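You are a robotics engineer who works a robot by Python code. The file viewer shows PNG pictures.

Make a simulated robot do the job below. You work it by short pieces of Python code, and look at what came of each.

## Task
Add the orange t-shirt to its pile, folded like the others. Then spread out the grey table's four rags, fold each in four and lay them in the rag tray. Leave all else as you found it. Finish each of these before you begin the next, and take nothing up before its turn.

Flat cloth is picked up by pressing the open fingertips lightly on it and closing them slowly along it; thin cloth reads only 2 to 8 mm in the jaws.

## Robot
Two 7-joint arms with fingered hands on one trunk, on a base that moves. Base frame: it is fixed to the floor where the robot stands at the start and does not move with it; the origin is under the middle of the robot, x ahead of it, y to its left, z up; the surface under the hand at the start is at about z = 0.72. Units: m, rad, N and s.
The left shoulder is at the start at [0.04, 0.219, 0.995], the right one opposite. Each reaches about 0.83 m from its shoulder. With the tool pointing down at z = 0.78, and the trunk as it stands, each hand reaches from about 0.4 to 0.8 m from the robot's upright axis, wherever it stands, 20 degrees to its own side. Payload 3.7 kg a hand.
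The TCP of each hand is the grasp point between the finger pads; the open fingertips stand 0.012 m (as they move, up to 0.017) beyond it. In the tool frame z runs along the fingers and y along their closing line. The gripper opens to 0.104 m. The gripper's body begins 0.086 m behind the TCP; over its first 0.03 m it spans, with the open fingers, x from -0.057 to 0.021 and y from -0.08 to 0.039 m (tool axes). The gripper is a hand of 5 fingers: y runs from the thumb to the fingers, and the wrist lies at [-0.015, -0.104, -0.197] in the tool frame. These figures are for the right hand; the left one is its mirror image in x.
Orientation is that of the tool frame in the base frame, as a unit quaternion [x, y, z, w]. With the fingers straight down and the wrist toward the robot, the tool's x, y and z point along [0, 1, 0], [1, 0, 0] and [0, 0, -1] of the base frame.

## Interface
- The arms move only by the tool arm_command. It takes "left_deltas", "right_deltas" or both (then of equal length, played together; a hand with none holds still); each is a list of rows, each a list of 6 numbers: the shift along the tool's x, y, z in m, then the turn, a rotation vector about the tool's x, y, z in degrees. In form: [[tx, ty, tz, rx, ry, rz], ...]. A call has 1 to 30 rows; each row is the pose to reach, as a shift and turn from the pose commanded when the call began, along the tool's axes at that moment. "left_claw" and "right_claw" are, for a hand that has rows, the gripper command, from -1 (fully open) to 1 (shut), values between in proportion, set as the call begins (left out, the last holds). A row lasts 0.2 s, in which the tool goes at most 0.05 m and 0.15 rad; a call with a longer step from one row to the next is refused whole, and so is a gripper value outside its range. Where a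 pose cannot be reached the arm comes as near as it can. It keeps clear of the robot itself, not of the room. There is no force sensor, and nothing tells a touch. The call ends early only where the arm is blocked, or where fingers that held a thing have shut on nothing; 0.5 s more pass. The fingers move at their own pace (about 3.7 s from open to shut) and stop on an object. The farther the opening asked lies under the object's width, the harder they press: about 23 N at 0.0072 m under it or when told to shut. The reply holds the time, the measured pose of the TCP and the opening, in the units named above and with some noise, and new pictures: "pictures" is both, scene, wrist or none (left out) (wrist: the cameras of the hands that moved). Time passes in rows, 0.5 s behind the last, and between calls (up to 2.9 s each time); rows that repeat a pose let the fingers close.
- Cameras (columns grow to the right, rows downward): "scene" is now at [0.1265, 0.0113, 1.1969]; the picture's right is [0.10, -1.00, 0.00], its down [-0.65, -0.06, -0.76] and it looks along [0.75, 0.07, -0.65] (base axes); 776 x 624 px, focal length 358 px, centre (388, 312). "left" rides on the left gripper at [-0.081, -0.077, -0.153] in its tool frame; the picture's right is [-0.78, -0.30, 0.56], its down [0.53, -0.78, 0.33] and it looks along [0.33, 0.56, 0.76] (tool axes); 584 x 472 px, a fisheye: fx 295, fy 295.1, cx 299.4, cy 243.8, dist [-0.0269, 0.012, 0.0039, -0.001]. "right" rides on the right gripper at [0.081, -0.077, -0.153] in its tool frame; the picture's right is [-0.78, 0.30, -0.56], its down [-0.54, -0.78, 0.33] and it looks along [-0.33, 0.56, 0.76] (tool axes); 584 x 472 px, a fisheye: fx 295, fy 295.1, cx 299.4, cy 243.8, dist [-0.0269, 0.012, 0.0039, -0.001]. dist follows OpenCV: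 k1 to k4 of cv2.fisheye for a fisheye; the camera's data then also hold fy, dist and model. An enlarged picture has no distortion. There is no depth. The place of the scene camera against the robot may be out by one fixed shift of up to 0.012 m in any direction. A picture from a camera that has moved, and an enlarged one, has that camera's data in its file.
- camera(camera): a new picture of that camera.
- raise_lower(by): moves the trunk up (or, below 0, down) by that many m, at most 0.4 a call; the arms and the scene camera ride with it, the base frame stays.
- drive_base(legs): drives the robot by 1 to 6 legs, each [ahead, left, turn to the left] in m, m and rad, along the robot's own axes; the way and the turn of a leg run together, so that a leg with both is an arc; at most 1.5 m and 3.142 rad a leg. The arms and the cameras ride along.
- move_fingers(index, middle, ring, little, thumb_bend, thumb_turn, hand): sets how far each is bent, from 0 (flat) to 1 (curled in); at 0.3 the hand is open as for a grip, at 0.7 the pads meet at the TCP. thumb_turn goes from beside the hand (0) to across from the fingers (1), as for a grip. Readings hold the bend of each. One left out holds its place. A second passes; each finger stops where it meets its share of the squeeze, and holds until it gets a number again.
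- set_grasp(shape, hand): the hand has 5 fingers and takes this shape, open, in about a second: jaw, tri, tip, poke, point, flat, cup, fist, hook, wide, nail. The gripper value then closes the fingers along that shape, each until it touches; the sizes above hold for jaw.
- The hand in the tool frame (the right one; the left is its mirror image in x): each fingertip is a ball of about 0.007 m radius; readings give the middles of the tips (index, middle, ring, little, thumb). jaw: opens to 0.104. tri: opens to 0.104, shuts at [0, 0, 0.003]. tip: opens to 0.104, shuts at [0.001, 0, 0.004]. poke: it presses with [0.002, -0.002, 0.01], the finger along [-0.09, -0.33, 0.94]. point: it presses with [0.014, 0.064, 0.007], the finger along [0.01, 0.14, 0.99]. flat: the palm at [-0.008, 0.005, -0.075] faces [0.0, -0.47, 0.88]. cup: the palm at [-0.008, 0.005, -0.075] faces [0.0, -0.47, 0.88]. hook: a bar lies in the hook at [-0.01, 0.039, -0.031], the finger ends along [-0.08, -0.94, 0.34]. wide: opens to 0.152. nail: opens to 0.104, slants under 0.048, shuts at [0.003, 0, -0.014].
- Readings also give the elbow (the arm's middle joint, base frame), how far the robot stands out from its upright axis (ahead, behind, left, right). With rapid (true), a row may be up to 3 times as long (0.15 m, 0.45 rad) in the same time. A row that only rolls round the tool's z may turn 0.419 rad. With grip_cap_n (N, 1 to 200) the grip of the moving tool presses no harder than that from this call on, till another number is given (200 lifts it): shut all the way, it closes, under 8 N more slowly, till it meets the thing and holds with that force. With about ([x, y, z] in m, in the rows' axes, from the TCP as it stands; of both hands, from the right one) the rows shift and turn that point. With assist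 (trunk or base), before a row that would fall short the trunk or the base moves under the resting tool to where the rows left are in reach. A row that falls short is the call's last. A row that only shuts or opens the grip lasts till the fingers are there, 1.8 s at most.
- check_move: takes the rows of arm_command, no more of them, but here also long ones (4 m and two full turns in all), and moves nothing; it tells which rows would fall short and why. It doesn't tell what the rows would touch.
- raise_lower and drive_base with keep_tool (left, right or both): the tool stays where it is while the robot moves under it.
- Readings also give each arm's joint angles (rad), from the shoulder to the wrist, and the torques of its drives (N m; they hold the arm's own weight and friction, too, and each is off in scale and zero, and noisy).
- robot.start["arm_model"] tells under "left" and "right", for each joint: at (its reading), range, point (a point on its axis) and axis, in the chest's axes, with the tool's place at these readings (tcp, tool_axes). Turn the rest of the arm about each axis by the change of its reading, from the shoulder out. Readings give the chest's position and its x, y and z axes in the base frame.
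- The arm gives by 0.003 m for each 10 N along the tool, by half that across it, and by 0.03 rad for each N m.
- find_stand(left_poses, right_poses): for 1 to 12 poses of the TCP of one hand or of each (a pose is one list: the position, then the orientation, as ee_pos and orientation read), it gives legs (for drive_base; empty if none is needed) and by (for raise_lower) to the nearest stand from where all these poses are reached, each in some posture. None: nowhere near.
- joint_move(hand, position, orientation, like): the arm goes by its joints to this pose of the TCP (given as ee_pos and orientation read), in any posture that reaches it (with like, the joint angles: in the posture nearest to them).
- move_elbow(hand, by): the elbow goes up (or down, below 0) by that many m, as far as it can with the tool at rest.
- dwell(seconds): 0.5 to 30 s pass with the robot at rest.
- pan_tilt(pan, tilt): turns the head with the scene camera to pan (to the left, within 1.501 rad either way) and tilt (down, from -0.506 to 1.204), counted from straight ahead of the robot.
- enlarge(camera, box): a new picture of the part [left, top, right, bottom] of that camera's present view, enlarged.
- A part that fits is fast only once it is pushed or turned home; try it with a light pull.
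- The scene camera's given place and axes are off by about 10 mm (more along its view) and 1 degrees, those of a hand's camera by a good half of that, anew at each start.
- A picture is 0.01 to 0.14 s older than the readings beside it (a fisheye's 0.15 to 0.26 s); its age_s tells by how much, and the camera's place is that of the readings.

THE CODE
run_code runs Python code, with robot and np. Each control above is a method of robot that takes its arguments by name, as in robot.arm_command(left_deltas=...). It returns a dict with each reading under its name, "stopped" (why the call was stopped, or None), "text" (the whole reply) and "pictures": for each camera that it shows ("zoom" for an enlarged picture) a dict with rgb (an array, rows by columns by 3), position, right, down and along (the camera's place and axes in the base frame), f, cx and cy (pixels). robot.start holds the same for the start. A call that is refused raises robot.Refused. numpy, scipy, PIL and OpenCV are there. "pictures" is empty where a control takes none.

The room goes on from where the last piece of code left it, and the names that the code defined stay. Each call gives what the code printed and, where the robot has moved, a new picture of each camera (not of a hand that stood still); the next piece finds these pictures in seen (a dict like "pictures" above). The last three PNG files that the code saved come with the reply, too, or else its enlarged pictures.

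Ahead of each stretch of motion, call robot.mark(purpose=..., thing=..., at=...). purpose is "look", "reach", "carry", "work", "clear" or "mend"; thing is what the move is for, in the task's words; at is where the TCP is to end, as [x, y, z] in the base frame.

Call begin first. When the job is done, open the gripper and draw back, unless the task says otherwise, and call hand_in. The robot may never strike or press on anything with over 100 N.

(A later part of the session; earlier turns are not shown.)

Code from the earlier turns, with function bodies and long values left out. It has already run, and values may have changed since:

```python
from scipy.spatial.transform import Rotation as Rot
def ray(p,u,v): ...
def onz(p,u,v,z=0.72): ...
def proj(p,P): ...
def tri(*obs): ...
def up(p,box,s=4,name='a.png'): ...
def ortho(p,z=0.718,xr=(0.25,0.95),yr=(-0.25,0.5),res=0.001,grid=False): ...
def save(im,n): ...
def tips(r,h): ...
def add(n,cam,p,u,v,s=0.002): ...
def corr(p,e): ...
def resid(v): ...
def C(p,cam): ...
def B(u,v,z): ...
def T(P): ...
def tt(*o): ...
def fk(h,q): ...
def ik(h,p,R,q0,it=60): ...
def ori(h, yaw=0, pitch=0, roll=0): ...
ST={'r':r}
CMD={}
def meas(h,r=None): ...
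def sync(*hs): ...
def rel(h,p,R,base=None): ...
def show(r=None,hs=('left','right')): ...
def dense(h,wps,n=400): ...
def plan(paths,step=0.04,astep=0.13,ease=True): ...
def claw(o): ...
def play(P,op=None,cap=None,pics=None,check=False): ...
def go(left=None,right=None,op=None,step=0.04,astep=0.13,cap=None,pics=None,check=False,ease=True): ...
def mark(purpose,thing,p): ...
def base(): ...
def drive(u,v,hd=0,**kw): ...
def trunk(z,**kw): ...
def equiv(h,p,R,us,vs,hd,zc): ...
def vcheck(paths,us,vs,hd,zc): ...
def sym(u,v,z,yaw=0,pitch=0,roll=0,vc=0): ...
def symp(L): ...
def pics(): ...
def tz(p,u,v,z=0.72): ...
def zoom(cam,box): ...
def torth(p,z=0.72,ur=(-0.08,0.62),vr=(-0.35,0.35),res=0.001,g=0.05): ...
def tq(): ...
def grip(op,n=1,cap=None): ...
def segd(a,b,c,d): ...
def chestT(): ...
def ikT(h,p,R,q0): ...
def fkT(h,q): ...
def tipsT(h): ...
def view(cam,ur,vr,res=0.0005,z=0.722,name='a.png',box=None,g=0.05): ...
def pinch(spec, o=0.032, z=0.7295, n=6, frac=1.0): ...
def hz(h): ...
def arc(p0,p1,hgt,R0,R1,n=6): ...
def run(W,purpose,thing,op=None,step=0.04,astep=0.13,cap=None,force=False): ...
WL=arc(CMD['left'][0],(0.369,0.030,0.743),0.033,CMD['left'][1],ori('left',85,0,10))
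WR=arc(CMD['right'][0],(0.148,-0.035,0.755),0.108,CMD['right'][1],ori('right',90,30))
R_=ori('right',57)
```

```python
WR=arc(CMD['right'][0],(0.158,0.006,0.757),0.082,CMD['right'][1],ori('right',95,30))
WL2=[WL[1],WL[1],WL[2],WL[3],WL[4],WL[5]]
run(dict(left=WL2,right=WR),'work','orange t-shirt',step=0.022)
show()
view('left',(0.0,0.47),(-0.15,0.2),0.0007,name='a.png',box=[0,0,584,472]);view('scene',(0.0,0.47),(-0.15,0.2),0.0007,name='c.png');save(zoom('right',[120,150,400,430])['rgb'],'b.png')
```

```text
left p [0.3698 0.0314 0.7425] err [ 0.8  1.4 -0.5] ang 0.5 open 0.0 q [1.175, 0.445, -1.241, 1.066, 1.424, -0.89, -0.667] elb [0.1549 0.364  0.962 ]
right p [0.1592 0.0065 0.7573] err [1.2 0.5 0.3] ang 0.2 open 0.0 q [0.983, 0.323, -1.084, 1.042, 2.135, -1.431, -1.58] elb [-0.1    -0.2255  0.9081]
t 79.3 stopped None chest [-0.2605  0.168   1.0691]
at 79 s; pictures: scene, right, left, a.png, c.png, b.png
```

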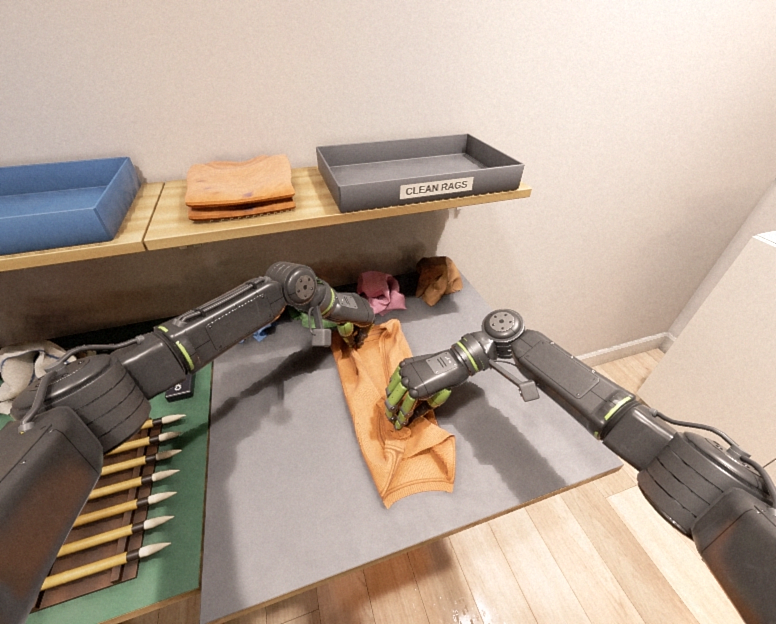

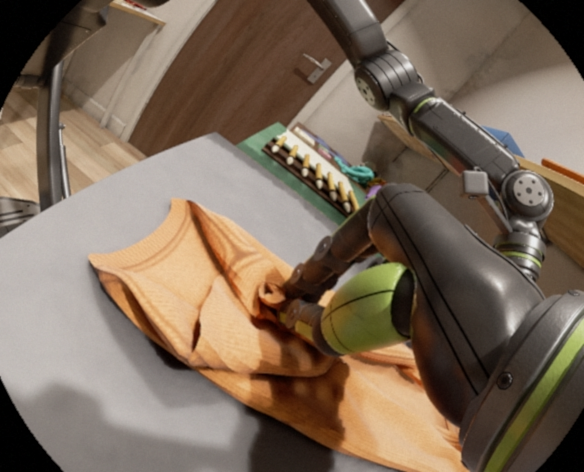

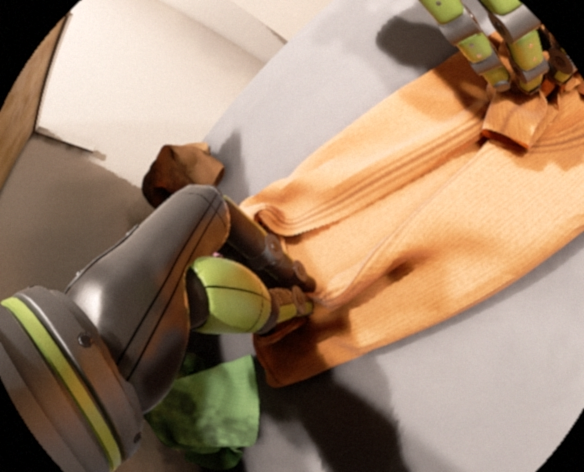

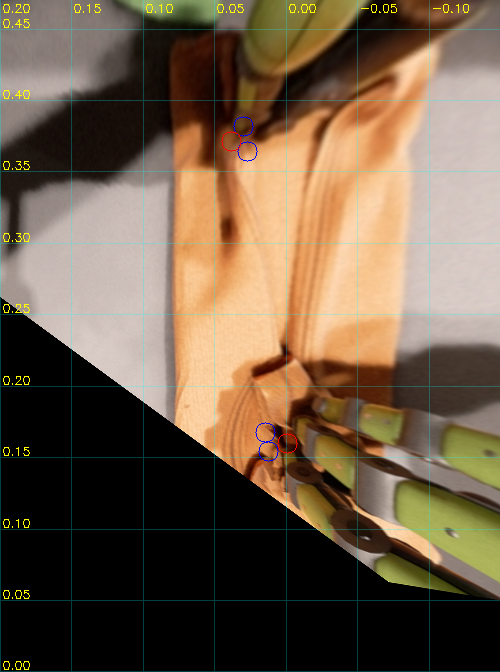

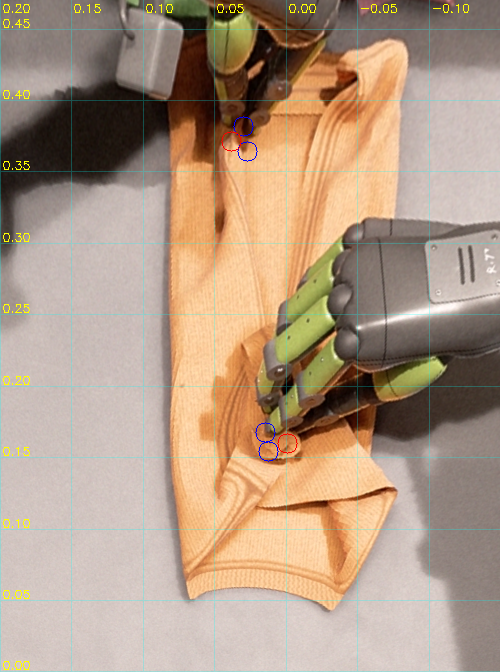

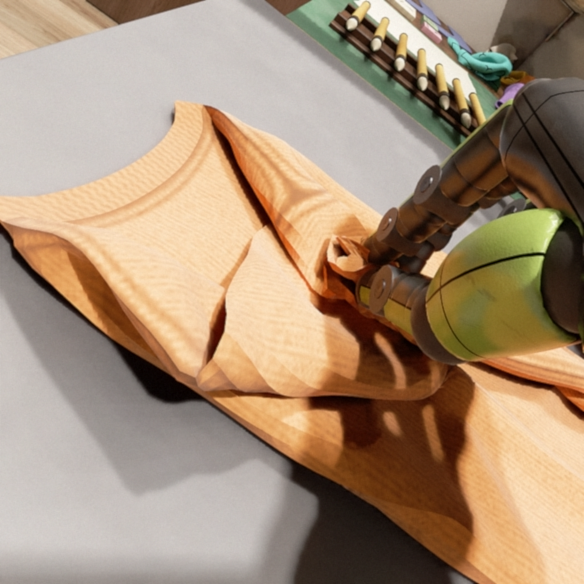

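```python
op={'left':0.035,'right':0.035}
mark('clear','orange t-shirt',(0.12,-0.08,0.83))
P=plan(dict(left=[((0.369,0.026,0.748),ori('left',85,0,10))],right=[((0.158,0.012,0.764),ori('right',93,24))]),step=0.002,astep=0.03)
play(P,op)
run(dict(left=[((0.365,0.03,0.78),ori('left',80,0,8)),((0.2,0.13,0.83),ori('left',45))],right=[((0.156,0.008,0.79),ori('right',90,20)),((0.12,-0.10,0.83),ori('right',55,5))]),'clear','orange t-shirt')
show()
mark('reach','orange t-shirt',(0.07,-0.05,0.8))
drive(-0.33,0.0,0)
show()
view('scene',(0.0,0.47),(-0.15,0.2),0.0007,name='c.png');save(zoom('scene',[310,300,520,490])['rgb'],'b.png')
```

```text
left p [0.2006 0.1312 0.8302] err [0.6 1.2 0.2] ang 0.3 open 0.0358 q [1.143, 0.92, -1.222, 2.19, 0.892, -1.272, 0.852] elb [0.125  0.5073 0.99  ]
right p [ 0.1209 -0.0987  0.8295] err [ 0.9  1.3 -0.5] ang 0.3 open 0.0352 q [1.159, 0.838, -1.19, 1.82, 1.655, -1.038, -0.508] elb [-0.1991 -0.3353  0.9859]
t 83.7 stopped None chest [-0.2618  0.168   1.0686]
base [-0.331  0.    -0.345] None
left p [0.1153 0.1351 0.8299] err [0. 0. 0.] ang 0.0 open 0.0358 q [1.143, 0.92, -1.222, 2.19, 0.888, -1.272, 0.853] elb [-0.095   0.4565  0.9889]
right p [ 0.127  -0.108   0.8302] err [0. 0. 0.] ang 0.0 open 0.0352 q [1.159, 0.84, -1.189, 1.82, 1.656, -1.04, -0.51] elb [-0.082  -0.4468  0.9861]
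t 85.7 stopped None chest [-0.3277 -0.0025  1.0688]
at 86 s; pictures: scene, right, left, c.png, b.png
```

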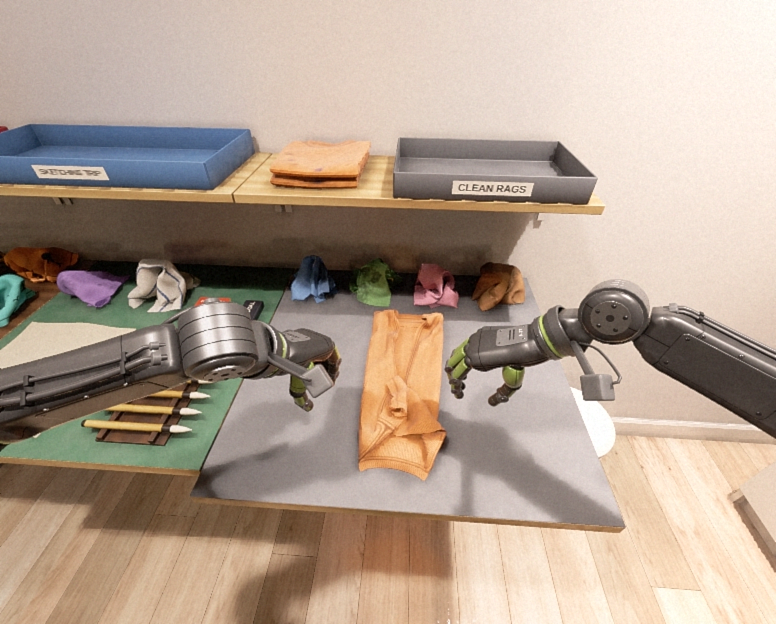

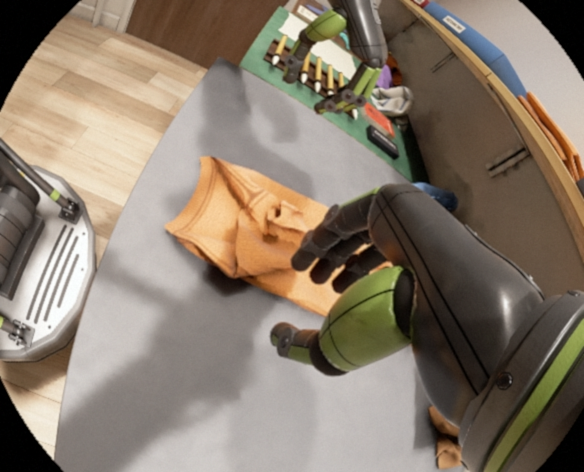

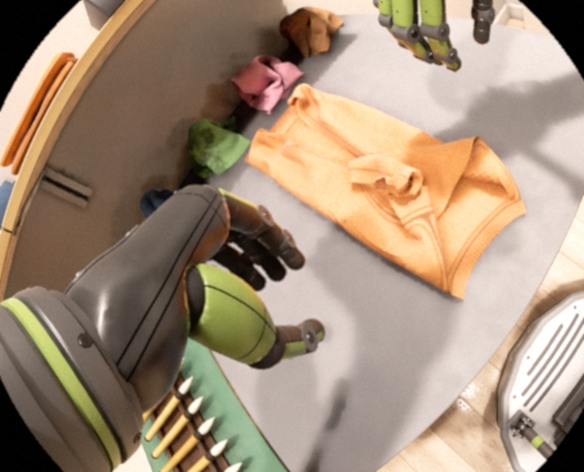

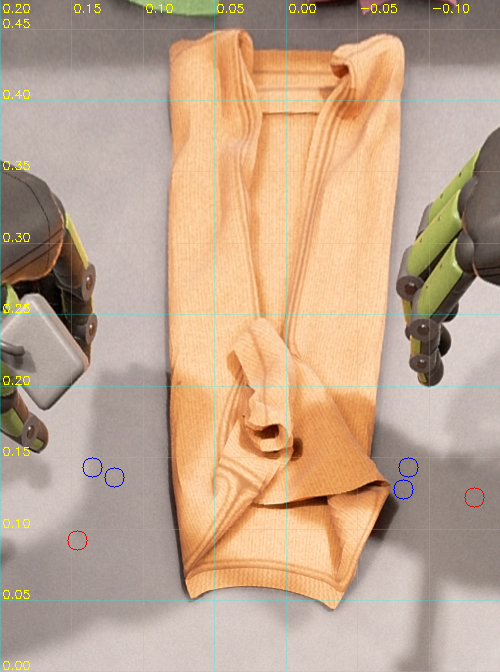

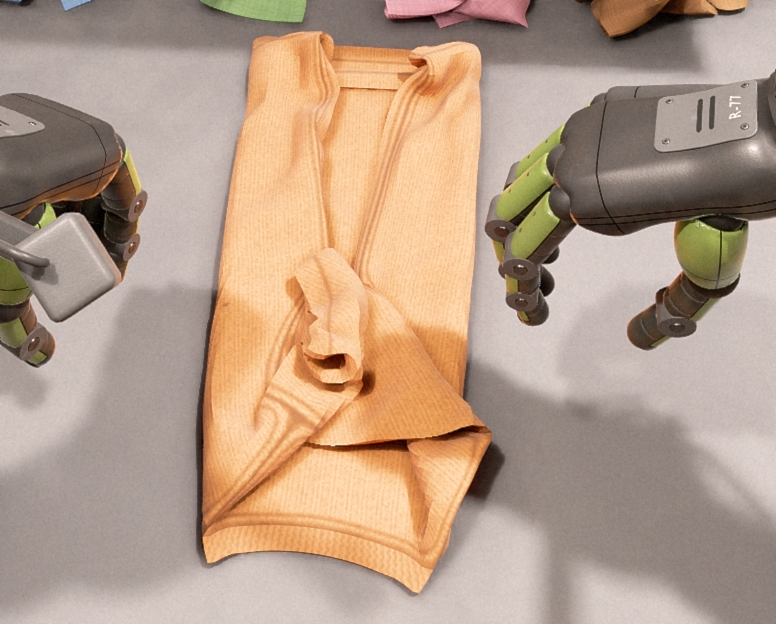

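```python
zS=zoom('scene',[345,350,465,490]);zL=zoom('left',[330,110,540,310]);zR=zoom('right',[150,140,330,310])
```

```text
at 86 s; pictures: 150_zoom.png, 151_zoom.png, 152_zoom.png
```

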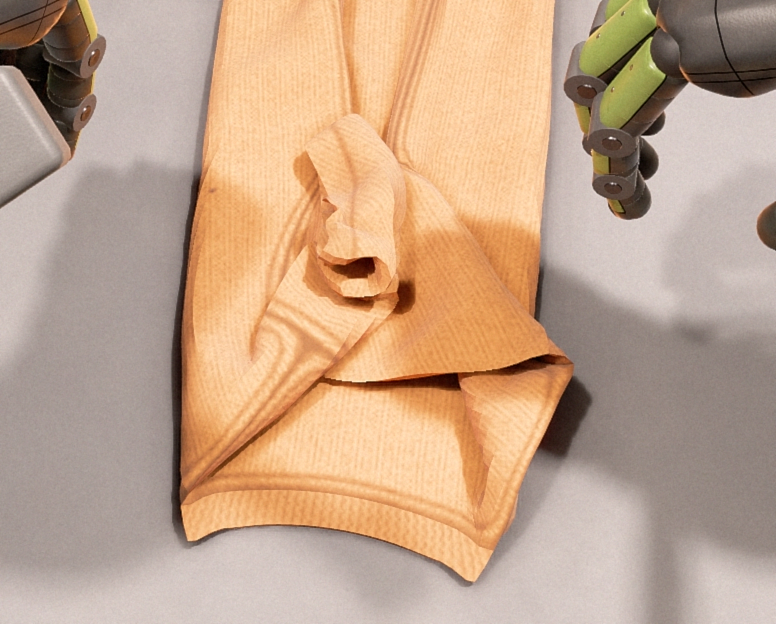

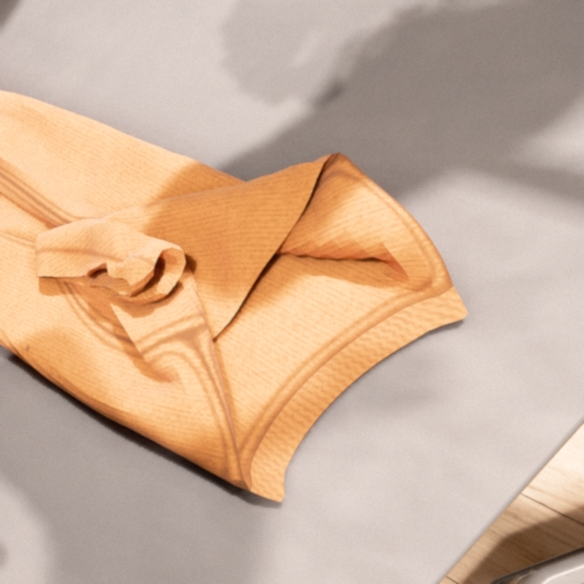

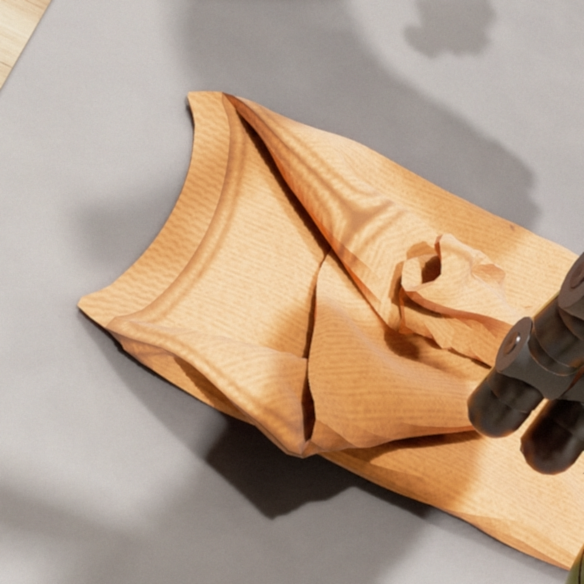

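```python
print('shoulder tip',tt((zS,573,364),(zL,338,153),(zR,303,457)))
print('neckR',tt((zS,473,582),(zL,467,316),(zR,78,305)))
print('neckL',tt((zS,189,541),(zL,281,501),(zR,188,94)))
print('cuff roll',tt((zS,352,268),(zL,160,270),(zR,429,270)))
print('cuff far corner',tt((zS,305,150),(zL,38,276)))
print('cross',tt((zS,322,378),(zL,214,342),(zR,330,251)))
print('pleat',tt((zS,458,374),(zL,277,254),(zR,308,358)))
P={c:C(seen[c],c) for c in seen}
print('hem R',tt((P['scene'],440,314),(P['left'],302,84)),'hem L',tt((P['scene'],375,313),(P['left'],248,162)))
```

```text
shoulder tip (array([ 0.113 , -0.0696,  0.7477]), array([0.0012, 0.0002, 0.0014]))
neckR (array([ 0.042 , -0.0338,  0.7227]), array([0.0013, 0.0005, 0.0014]))
neckL (array([0.0491, 0.0653, 0.7238]), array([0.0014, 0.0001, 0.0014]))
cuff roll (array([0.1417, 0.0115, 0.7566]), array([0.0027, 0.0013, 0.0018]))
cuff far corner (array([0.211 , 0.0361, 0.7406]), array([0.0001, 0.0001]))
cross (array([0.1121, 0.0217, 0.7288]), array([0.0017, 0.0014, 0.0007]))
pleat (array([ 0.1133, -0.0276,  0.7327]), array([0.0028, 0.0013, 0.0017]))
hem R (array([ 0.4133, -0.0736,  0.7432]), array([0.0022, 0.0022])) hem L (array([0.4564, 0.0799, 0.7013]), array([0.0014, 0.0014]))
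at 86 s; pictures: none, as the robot has not moved
```

```python
R_=ori('right',3)
run(dict(left=[((0.12,0.2,0.84),ori('left',55)),((0.12,0.23,0.84),ori('left',60))],right=[((0.08,-0.02,0.81),ori('right',20)),((0.063,0.02,0.755),R_)]),'reach','orange t-shirt',op={'right':0.034})
show()
view('right',(0.0,0.2),(-0.09,0.11),0.0004,name='a.png');hz('right');
```

```text
left p [0.1199 0.2315 0.8399] err [-0.1  1.5 -0.1] ang 0.4 open 0.0358 q [1.131, 1.175, -1.134, 1.916, 1.655, -1.044, -0.4] elb [-0.1568  0.5013  1.018 ]
right p [0.0629 0.0214 0.7552] err [-0.1  1.4  0.2] ang 0.1 open 0.0342 q [0.993, 0.272, -1.44, 2.046, 0.393, -1.768, 1.484] elb [-0.0291 -0.2893  0.9021]
t 88.2 stopped None chest [-0.3279 -0.0006  1.0693]
at 88 s; pictures: scene, right, left, a.png
```

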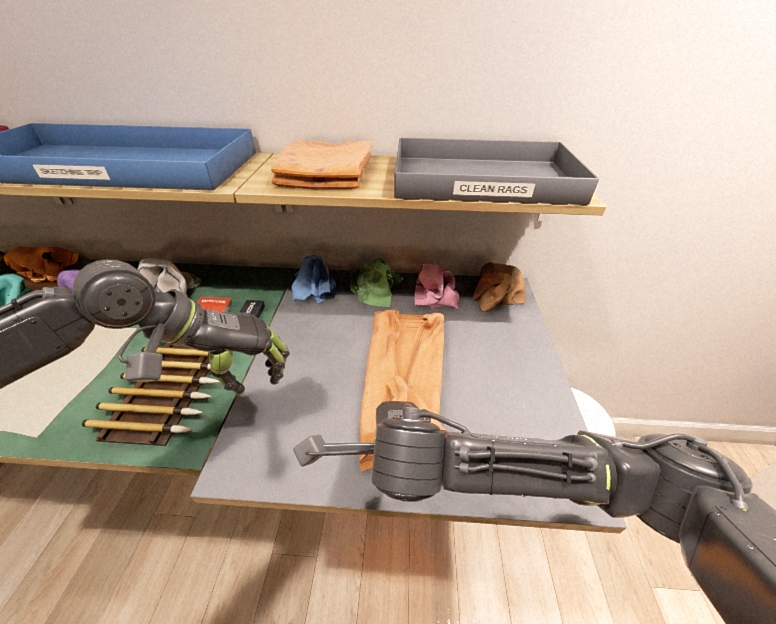

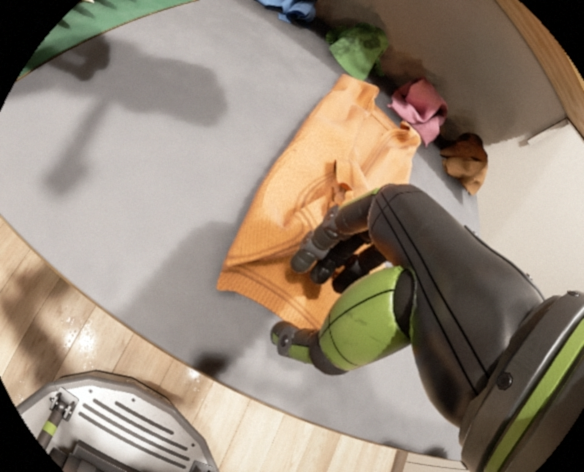

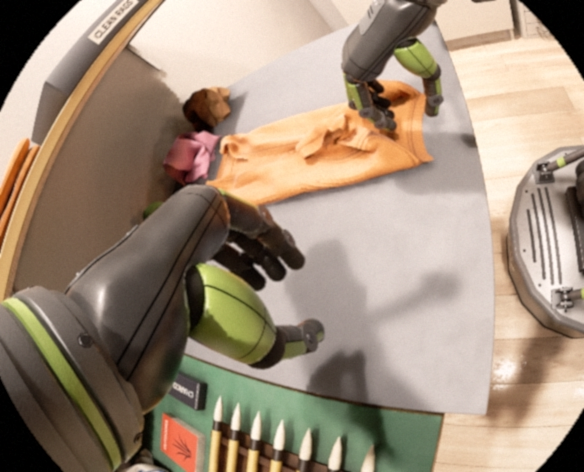

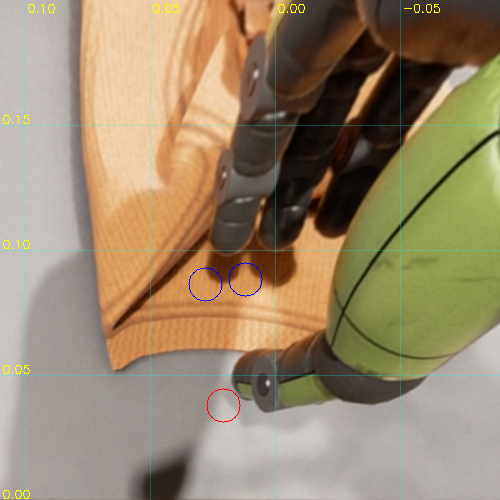

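```python
mark('reach','orange t-shirt',(0.08,0.018,0.729))
pinch({'right':(0.066,0.018,R_,1)},o=0.034,z=0.729,n=6,frac=0.8)
save(hz('right')['rgb'],'a.png')
WR=arc(CMD['right'][0],(0.392,0.002,0.765),0.105,CMD['right'][1],ori('right',5,-8))
run(dict(right=WR[:2]),'work','orange t-shirt',step=0.025)
show();save(hz('right')['rgb'],'b.png')
```

```text
right touch err [0.3 1.1 1.7]
right open 0.0 tips [[0.0055, 0.0054, 0.0054], [-0.0111, 0.0046, 0.0046], [-0.0283, 0.0008, -0.0005], [-0.0437, 0.002, -0.0121], [0.0004, -0.0095, 0.0034]]
left p [0.12   0.2314 0.8398] err [-0.   1.4 -0.2] ang 0.3 open 0.0358 q [1.133, 1.175, -1.134, 1.918, 1.653, -1.044, -0.396] elb [-0.1568  0.5013  1.018 ]
right p [0.1584 0.0155 0.8286] err [ 0.8  0.9 -0.3] ang 0.3 open 0.0 q [1.183, 0.255, -1.257, 1.792, 0.635, -1.679, 1.243] elb [-0.0002 -0.2845  0.957 ]
t 93.0 stopped None chest [-0.3275 -0.0007  1.069 ]
at 93 s; pictures: scene, right, a.png, b.png
```

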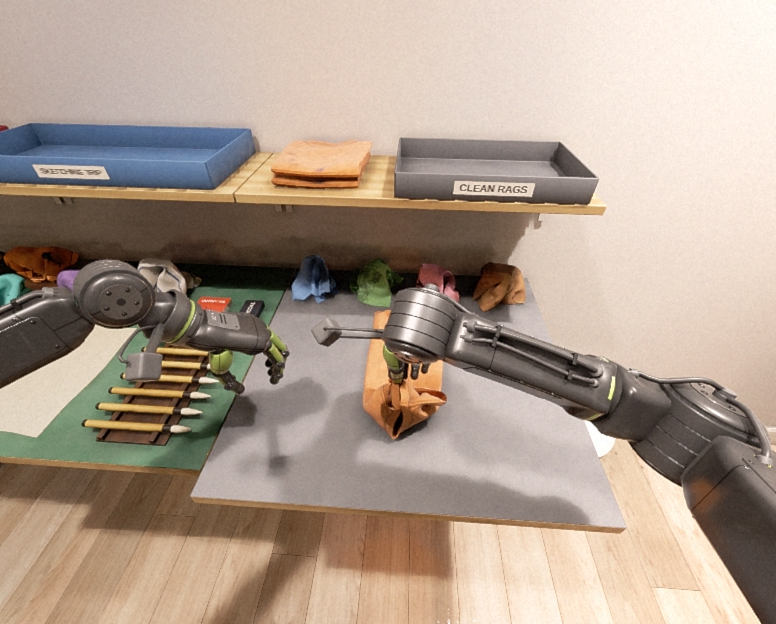

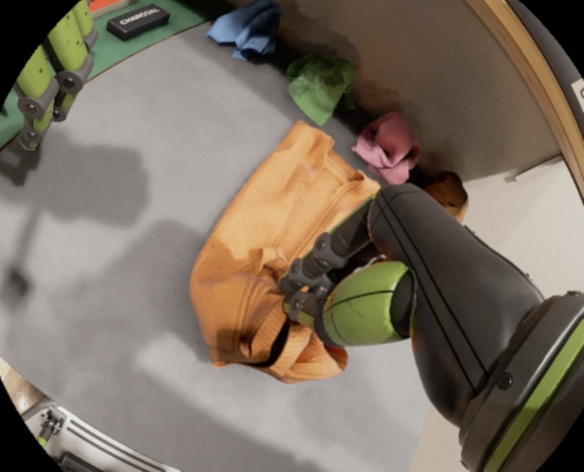

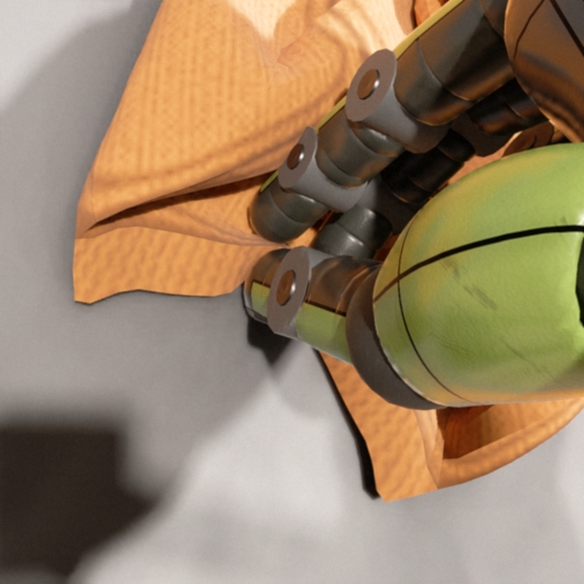

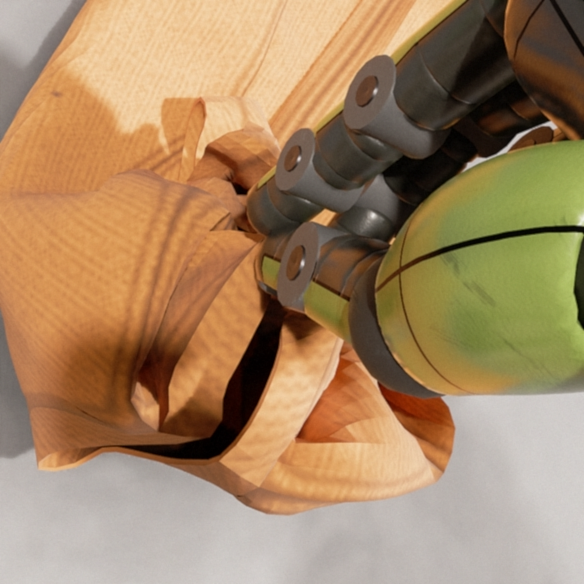

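```python
run(dict(right=[((0.115,0.017,0.80),R_),((0.08,0.018,0.762),R_),((0.068,0.018,0.738),R_)]),'mend','orange t-shirt',step=0.025)
show();save(hz('right')['rgb'],'b.png');save(zoom('left',[250,40,480,240])['rgb'],'a.png')
```

```text
left p [0.12   0.2315 0.8398] err [ 0.   1.5 -0.2] ang 0.3 open 0.0358 q [1.134, 1.175, -1.134, 1.916, 1.655, -1.047, -0.396] elb [-0.1569  0.5015  1.0168]
right p [0.0682 0.0192 0.7374] err [ 0.2  1.2 -0.6] ang 0.3 open 0.0 q [0.977, 0.286, -1.466, 2.012, 0.368, -1.716, 1.482] elb [-0.0327 -0.293   0.8969]
t 95.0 stopped None chest [-0.3277 -0.0006  1.068 ]
at 95 s; pictures: scene, right, b.png, a.png
```

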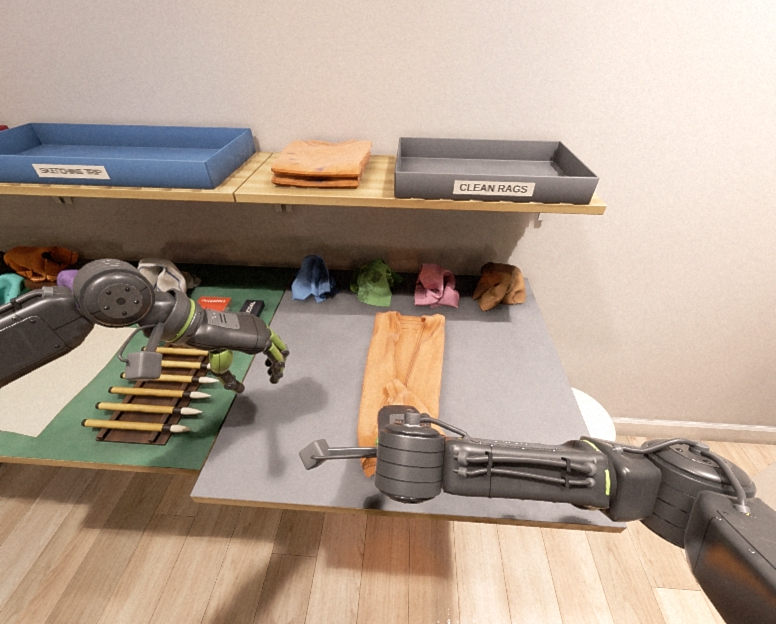

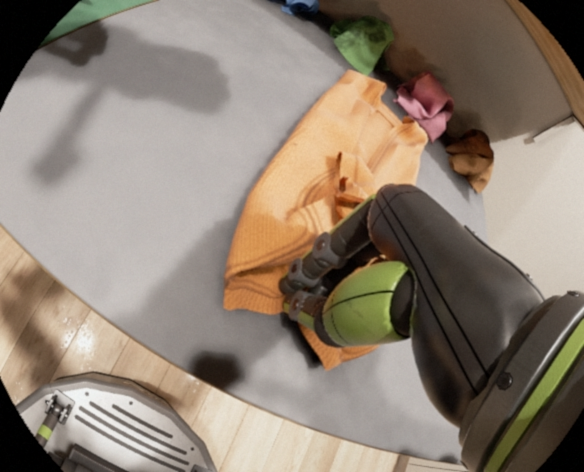

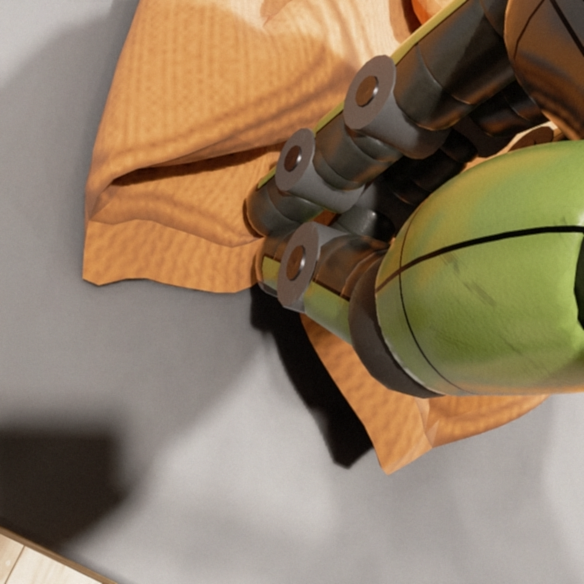

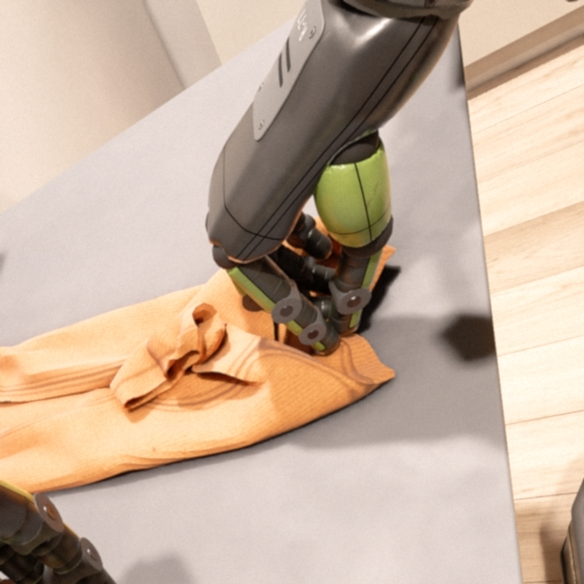

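```python
mark('mend','orange t-shirt',(0.07,-0.06,0.79))
grip({'right':0.034},1)
run(dict(left=[((0.11,0.2,0.83),ori('left',58)),((0.08,0.10,0.79),ori('left',58,6))],right=[((0.066,0.012,0.775),ori('right',12)),((0.07,-0.07,0.79),ori('right',55,6))]),'mend','orange t-shirt',op={'left':0.036})
show()
for yw,pt,vv in((55,6,0.045),(55,6,0.05),(65,10,0.045)):
    print(yw,pt,vv);vcheck(symp([(0.07,vv+0.01,.75,yw,pt),(0.07,vv,.73,yw,pt),(0.23,vv,.85,yw,pt),(0.385,vv,.765,yw,pt)]),-0.28,0,0,1.07)
view('scene',(0.0,0.47),(-0.15,0.2),0.0007,name='c.png');view('right',(0.0,0.25),(-0.1,0.12),0.0004,name='a.png');view('left',(0.0,0.25),(-0.1,0.12),0.0004,name='b.png');
```

```text
left p [0.0795 0.1001 0.7898] err [-0.5  0.1 -0.2] ang 0.3 open 0.0365 q [1.018, 0.979, -1.255, 2.152, 1.129, -0.862, 0.15] elb [-0.1195  0.4681  0.9731]
right p [ 0.0696 -0.0703  0.7906] err [-0.4 -0.3  0.6] ang 0.1 open 0.0358 q [1.171, 0.887, -1.45, 2.189, 0.963, -0.857, 0.433] elb [-0.0922 -0.4557  0.987 ]
t 98.4 stopped None chest [-0.3281 -0.002   1.0679]
55 6 0.045
every row is in reach
left fingertips at the last pose, as now bent (base frame): [[0.655, 0.109, 0.762], [0.67, 0.117, 0.762], [0.685, 0.125, 0.766], [0.699, 0.131, 0.778], [0.636, 0.157, 0.757]]
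right fingertips at the last pose, as now bent (base frame): [[0.65, 0.067, 0.762], [0.664, 0.056, 0.762], [0.675, 0.045, 0.766], [0.688, 0.035, 0.778], [0.622, 0.026, 0.757]]
55 6 0.05
every row is in reach
left fingertips at the last pose, as now bent (base frame): [[0.656, 0.114, 0.762], [0.671, 0.122, 0.762], [0.686, 0.13, 0.766], [0.699, 0.136, 0.778], [0.637, 0.161, 0.757]]
right fingertips at the last pose, as now bent (base frame): [[0.65, 0.062, 0.761], [0.663, 0.051, 0.762], [0.675, 0.04, 0.766], [0.687, 0.03, 0.778], [0.622, 0.021, 0.757]]
65 10 0.045
every row is in reach
left fingertips at the last pose, as now bent (base frame): [[0.651, 0.108, 0.763], [0.667, 0.114, 0.763], [0.683, 0.119, 0.767], [0.697, 0.124, 0.78], [0.64, 0.158, 0.755]]
right fingertips at the last pose, as now bent (base frame): [[0.646, 0.068, 0.763], [0.661, 0.06, 0.763], [0.675, 0.051, 0.767], [0.688, 0.043, 0.78], [0.626, 0.024, 0.756]]
at 98 s; pictures: scene, right, left, c.png, a.png, b.png
```

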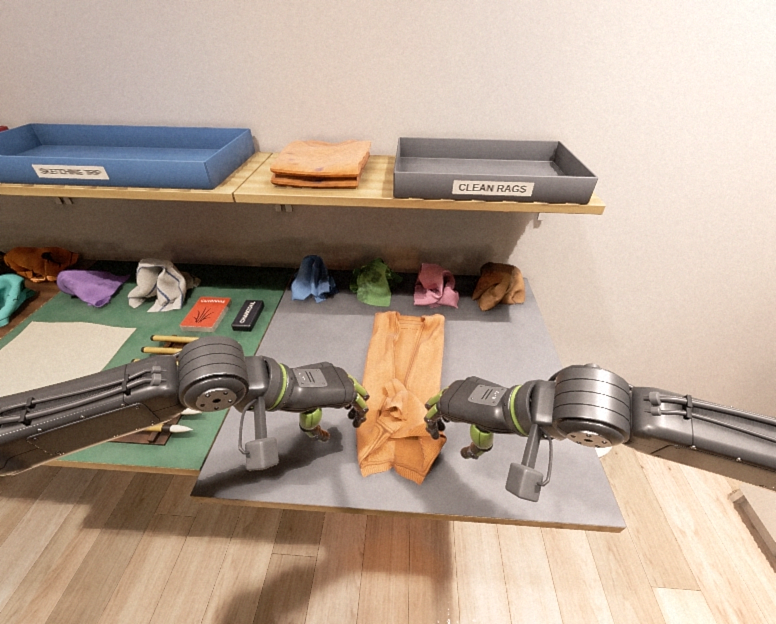

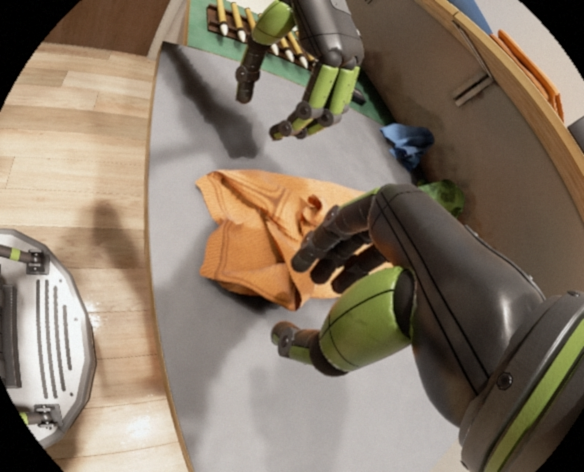

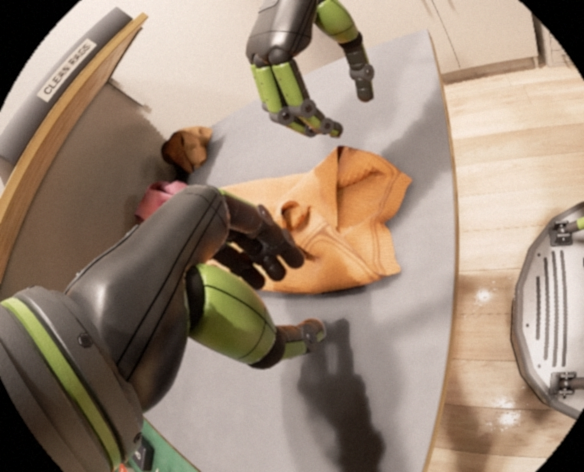

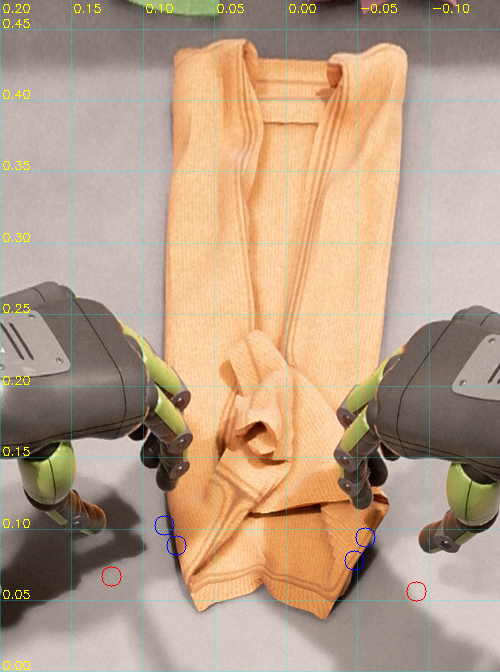

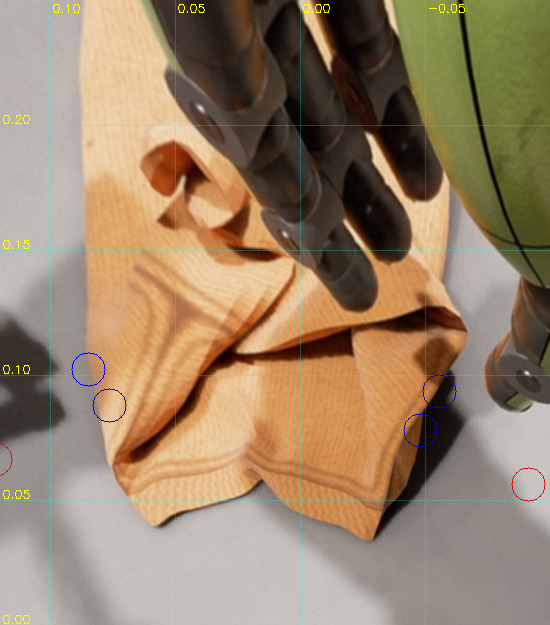

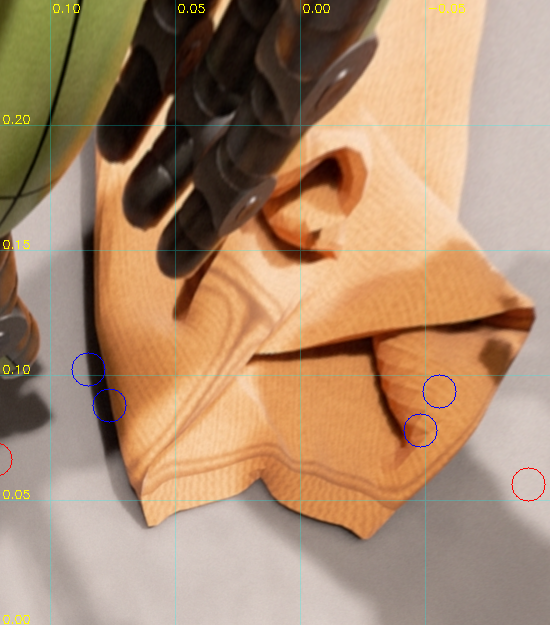

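```python
mark('reach','orange t-shirt',(0.0715,-0.04,0.729))
drive(-0.28,0.0,0)
RL=ori('left',60,4);RR=ori('right',60,4)
run(dict(left=[((0.08,0.075,0.775),RL),((0.0735,0.067,0.755),RL)],right=[((0.078,-0.05,0.775),RR),((0.0715,-0.041,0.755),RR)]),'reach','orange t-shirt',step=0.025)
pinch({'left':(0.0735,0.067,RL,1),'right':(0.0715,-0.041,RR,1)},o=0.036,z=0.7295,n=6,frac=0.45)
show();hz('left');hz('right');
```

```text
base [-0.277 -0.002 -0.288] None
left touch err [-0.  -0.7  2.3]
right touch err [-0.   0.2  3.2]
left open 0.0 tips [[-0.0076, 0.0033, 0.004], [0.0111, 0.0049, 0.0047], [0.0277, 0.0, 0.0004], [0.043, 0.0017, -0.0127], [0.0, -0.0087, 0.004]]
right open 0.0 tips [[0.0064, 0.0047, 0.0053], [-0.0105, 0.0033, 0.0042], [-0.0284, -0.0004, 0.0008], [-0.0413, 0.0018, -0.0116], [-0.0014, -0.0082, 0.0037]]
left p [0.0777 0.0597 0.7326] err [ 0.1 -0.3  3.1] ang 0.6 open 0.0 q [0.862, 0.867, -1.328, 2.211, 0.824, -0.885, 0.305] elb [-0.0678  0.4462  0.9291]
right p [ 0.0754 -0.0325  0.7333] err [-0.1  1.5  3.8] ang 0.6 open 0.0 q [1.019, 0.777, -1.513, 2.196, 0.738, -0.866, 0.487] elb [-0.0336 -0.4297  0.944 ]
t 104.1 stopped None chest [-0.2784 -0.0019  1.0679]
at 104 s; pictures: scene, right, left, 189_zoom.png, 190_zoom.png
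```

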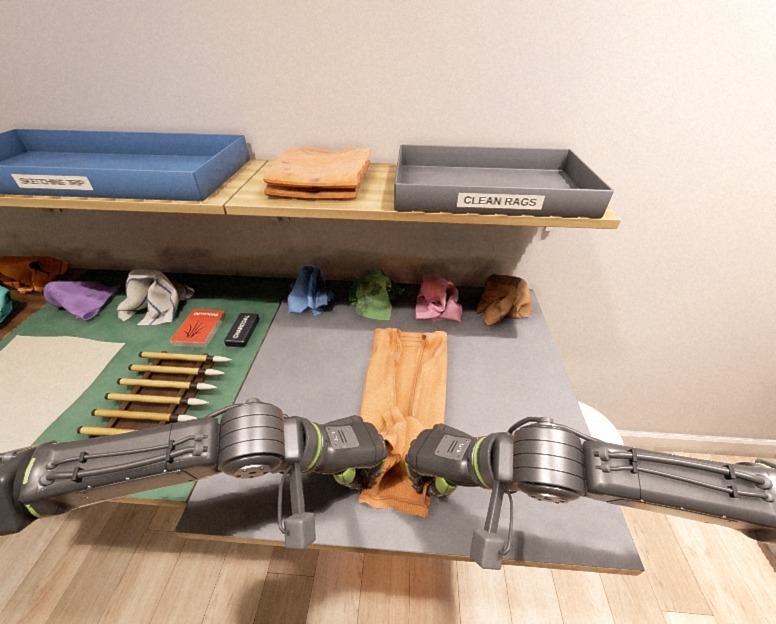

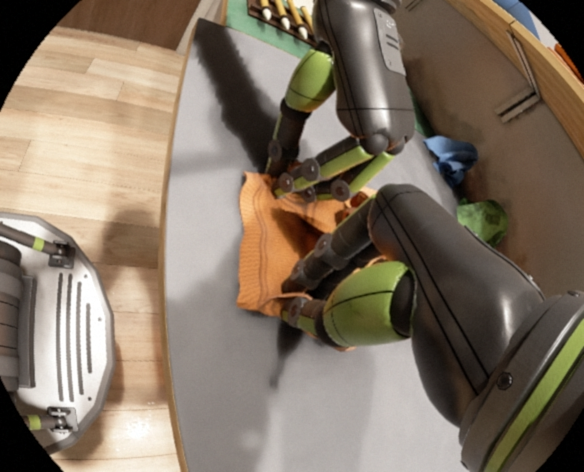

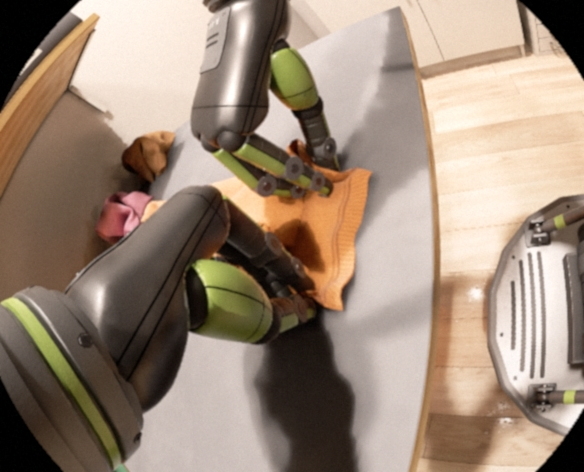

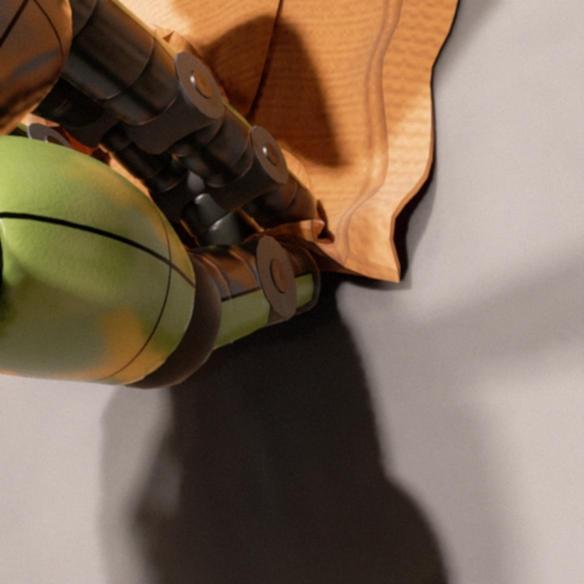

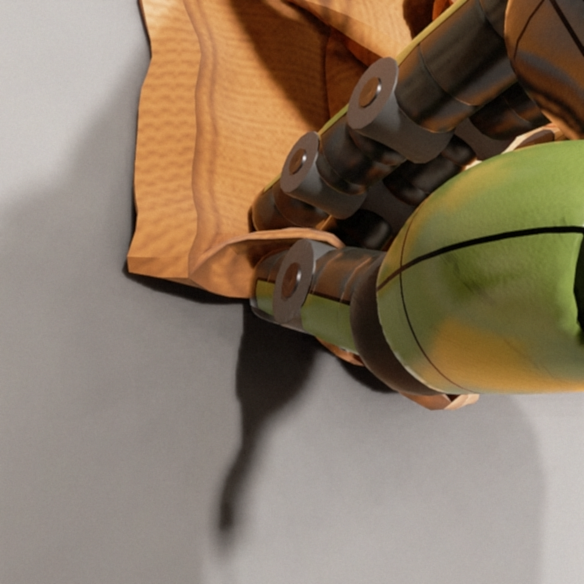

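```python
def Ry(d): return Rot.from_euler('y',d,degrees=True).as_matrix()
def flipW(L,vc=0.013):
    return {h:[((u,vc+s*v,z),Ry(th)@ori(h,yw,pt)) for u,v,z,th,yw,pt in L] for h,s in(('left',1),('right',-1))}
HP=np.array([[-0.058,0.01,-0.02],[-0.058,0.04,-0.09],[0.024,0.04,-0.09],[-0.05,-0.06,-0.13],[0.02,-0.07,-0.12],[0.015,-0.045,-0.05],[0.01,0.02,0.0]])
def handpts(h,p,R):
    s=np.array([1 if h=='right' else -1,1,1])
    return np.array(p)+(HP*s)@R.T,np.array(p)+R@(s*[-0.015,-0.104,-0.197]),np.array(p)+R@(s*[0.081,-0.077,-0.153])
L1=[(0.06,.047,.78,15,65,8),(0.025,.048,.835,45,75,20),(0.005,.05,.865,75,85,30)]
L2=[(0.08,.05,.87,100,90,33),(0.16,.05,.835,112,90,35),(0.205,.05,.80,118,90,35)]
W=flipW(L1+L2)
for p,R in W['left']:
    a,w,c=handpts('left',p,R);print('low',a[:,2].min().round(3),'inner',a[:,1].min().round(3),'wrist',w,'cam',c)
go(**W,check=True);
```

```text
low 0.783 inner 0.025 wrist [0.0666 0.1845 0.9652] cam [-0.0143  0.1142  0.9457]
low 0.811 inner 0.04 wrist [0.1108 0.2244 0.9607] cam [0.0299 0.1605 0.9962]
low 0.815 inner 0.045 wrist [0.1192 0.2522 0.8971] cam [0.0717 0.1986 0.9793]
low 0.796 inner 0.046 wrist [0.1843 0.2575 0.8364] cam [0.1791 0.2109 0.9348]
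low 0.745 inner 0.047 wrist [0.2487 0.2612 0.783 ] cam [0.2656 0.2138 0.8797]
low 0.703 inner 0.047 wrist [0.2878 0.2612 0.739 ] cam [0.3147 0.2138 0.8334]
18 rows: left hand would fall short: row 18 (row 18: the arm is stretched; short by 0.01 m and 0.017 rad; the last pose is in reach with the trunk moved by -0.15 m; with assist the robot looks for a place from which the rows are in reach)
right hand would fall short: row 18 (row 18: the arm is stretched; short by 0.009 m and 0.017 rad; the last pose is in reach with the trunk moved by -0.15 m; with assist the robot looks for a place from which the rows are in reach)
left fingertips at the last pose, as now bent (base frame): [[0.524, 0.164, 0.807], [0.516, 0.163, 0.791], [0.508, 0.17, 0.775], [0.513, 0.176, 0.756], [0.515, 0.175, 0.804]]
right fingertips at the last pose, as now bent (base frame): [[0.514, 0.075, 0.806], [0.505, 0.075, 0.79], [0.498, 0.071, 0.776], [0.501, 0.065, 0.758], [0.504, 0.065, 0.803]]
at 105 s; pictures: scene
```

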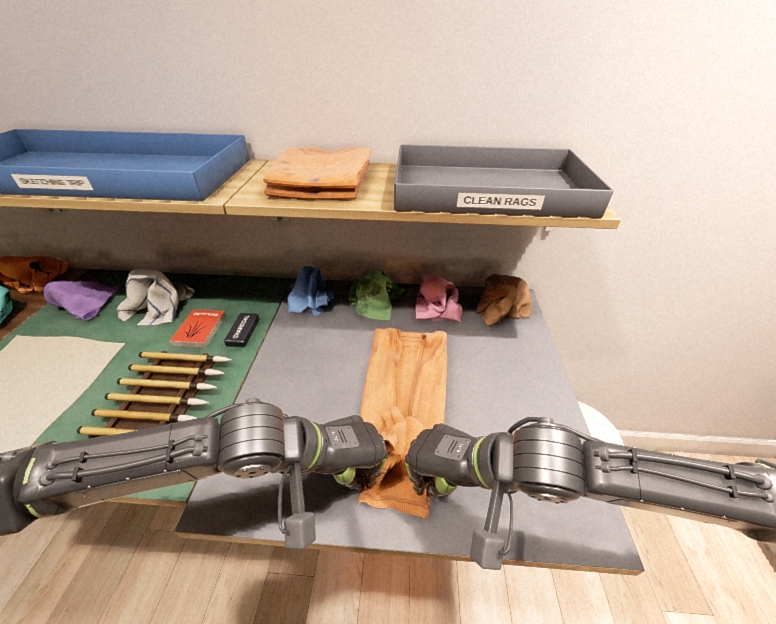

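```python
def Rx(d): return Rot.from_euler('x',d,degrees=True).as_matrix()
def flipW(L,vc=0.013):
    return {h:[((u,vc+s*v,z),Ry(th)@Rx(-s*ph)@ori(h,60,4)) for u,v,z,th,ph in L] for h,s in(('left',1),('right',-1))}
L1=[(0.06,.047,.78,15,8),(0.025,.048,.835,45,18),(0.005,.05,.865,80,28)]
L2=[(0.08,.05,.87,105,30),(0.16,.05,.84,112,30),(0.205,.05,.81,105,30)]
for p,R in flipW(L1+L2)['left']:
    a,w,c=handpts('left',p,R);print('low',a[:,2].min().round(3),'inner',a[:,1].min().round(3),'wrist',w,'cam',c)
run(flipW(L1),'work','orange t-shirt',step=0.025)
show();save(zoom('scene',[300,330,520,560])['rgb'],'a.png')
```

```text
low 0.783 inner 0.032 wrist [0.0604 0.1945 0.9582] cam [-0.0135  0.1154  0.9456]
low 0.806 inner 0.04 wrist [0.0961 0.2234 0.9708] cam [0.0358 0.14   1.0069]
low 0.813 inner 0.044 wrist [0.1111 0.2483 0.9302] cam [0.097  0.1633 0.9969]
low 0.784 inner 0.044 wrist [0.1974 0.2522 0.8859] cam [0.2156 0.1672 0.9516]
low 0.748 inner 0.044 wrist [0.2785 0.2522 0.8415] cam [0.3046 0.1672 0.9044]
low 0.724 inner 0.044 wrist [0.3224 0.2522 0.8259] cam [0.3406 0.1672 0.8916]
left p [0.0053 0.0636 0.8649] err [ 0.3  0.6 -0.1] ang 0.3 open 0.0 q [0.867, 0.97, -1.157, 1.95, 2.283, -1.07, 0.429] elb [-0.0849  0.4678  0.949 ]
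right p [ 0.0055 -0.0374  0.8651] err [ 0.5 -0.4  0.1] ang 0.3 open 0.0 q [1.007, 0.915, -1.332, 1.957, 2.3, -0.955, 0.449] elb [-0.0595 -0.4613  0.961 ]
t 107.4 stopped None chest [-0.2776 -0.002   1.0679]
at 107 s; pictures: scene, right, left, a.png
```

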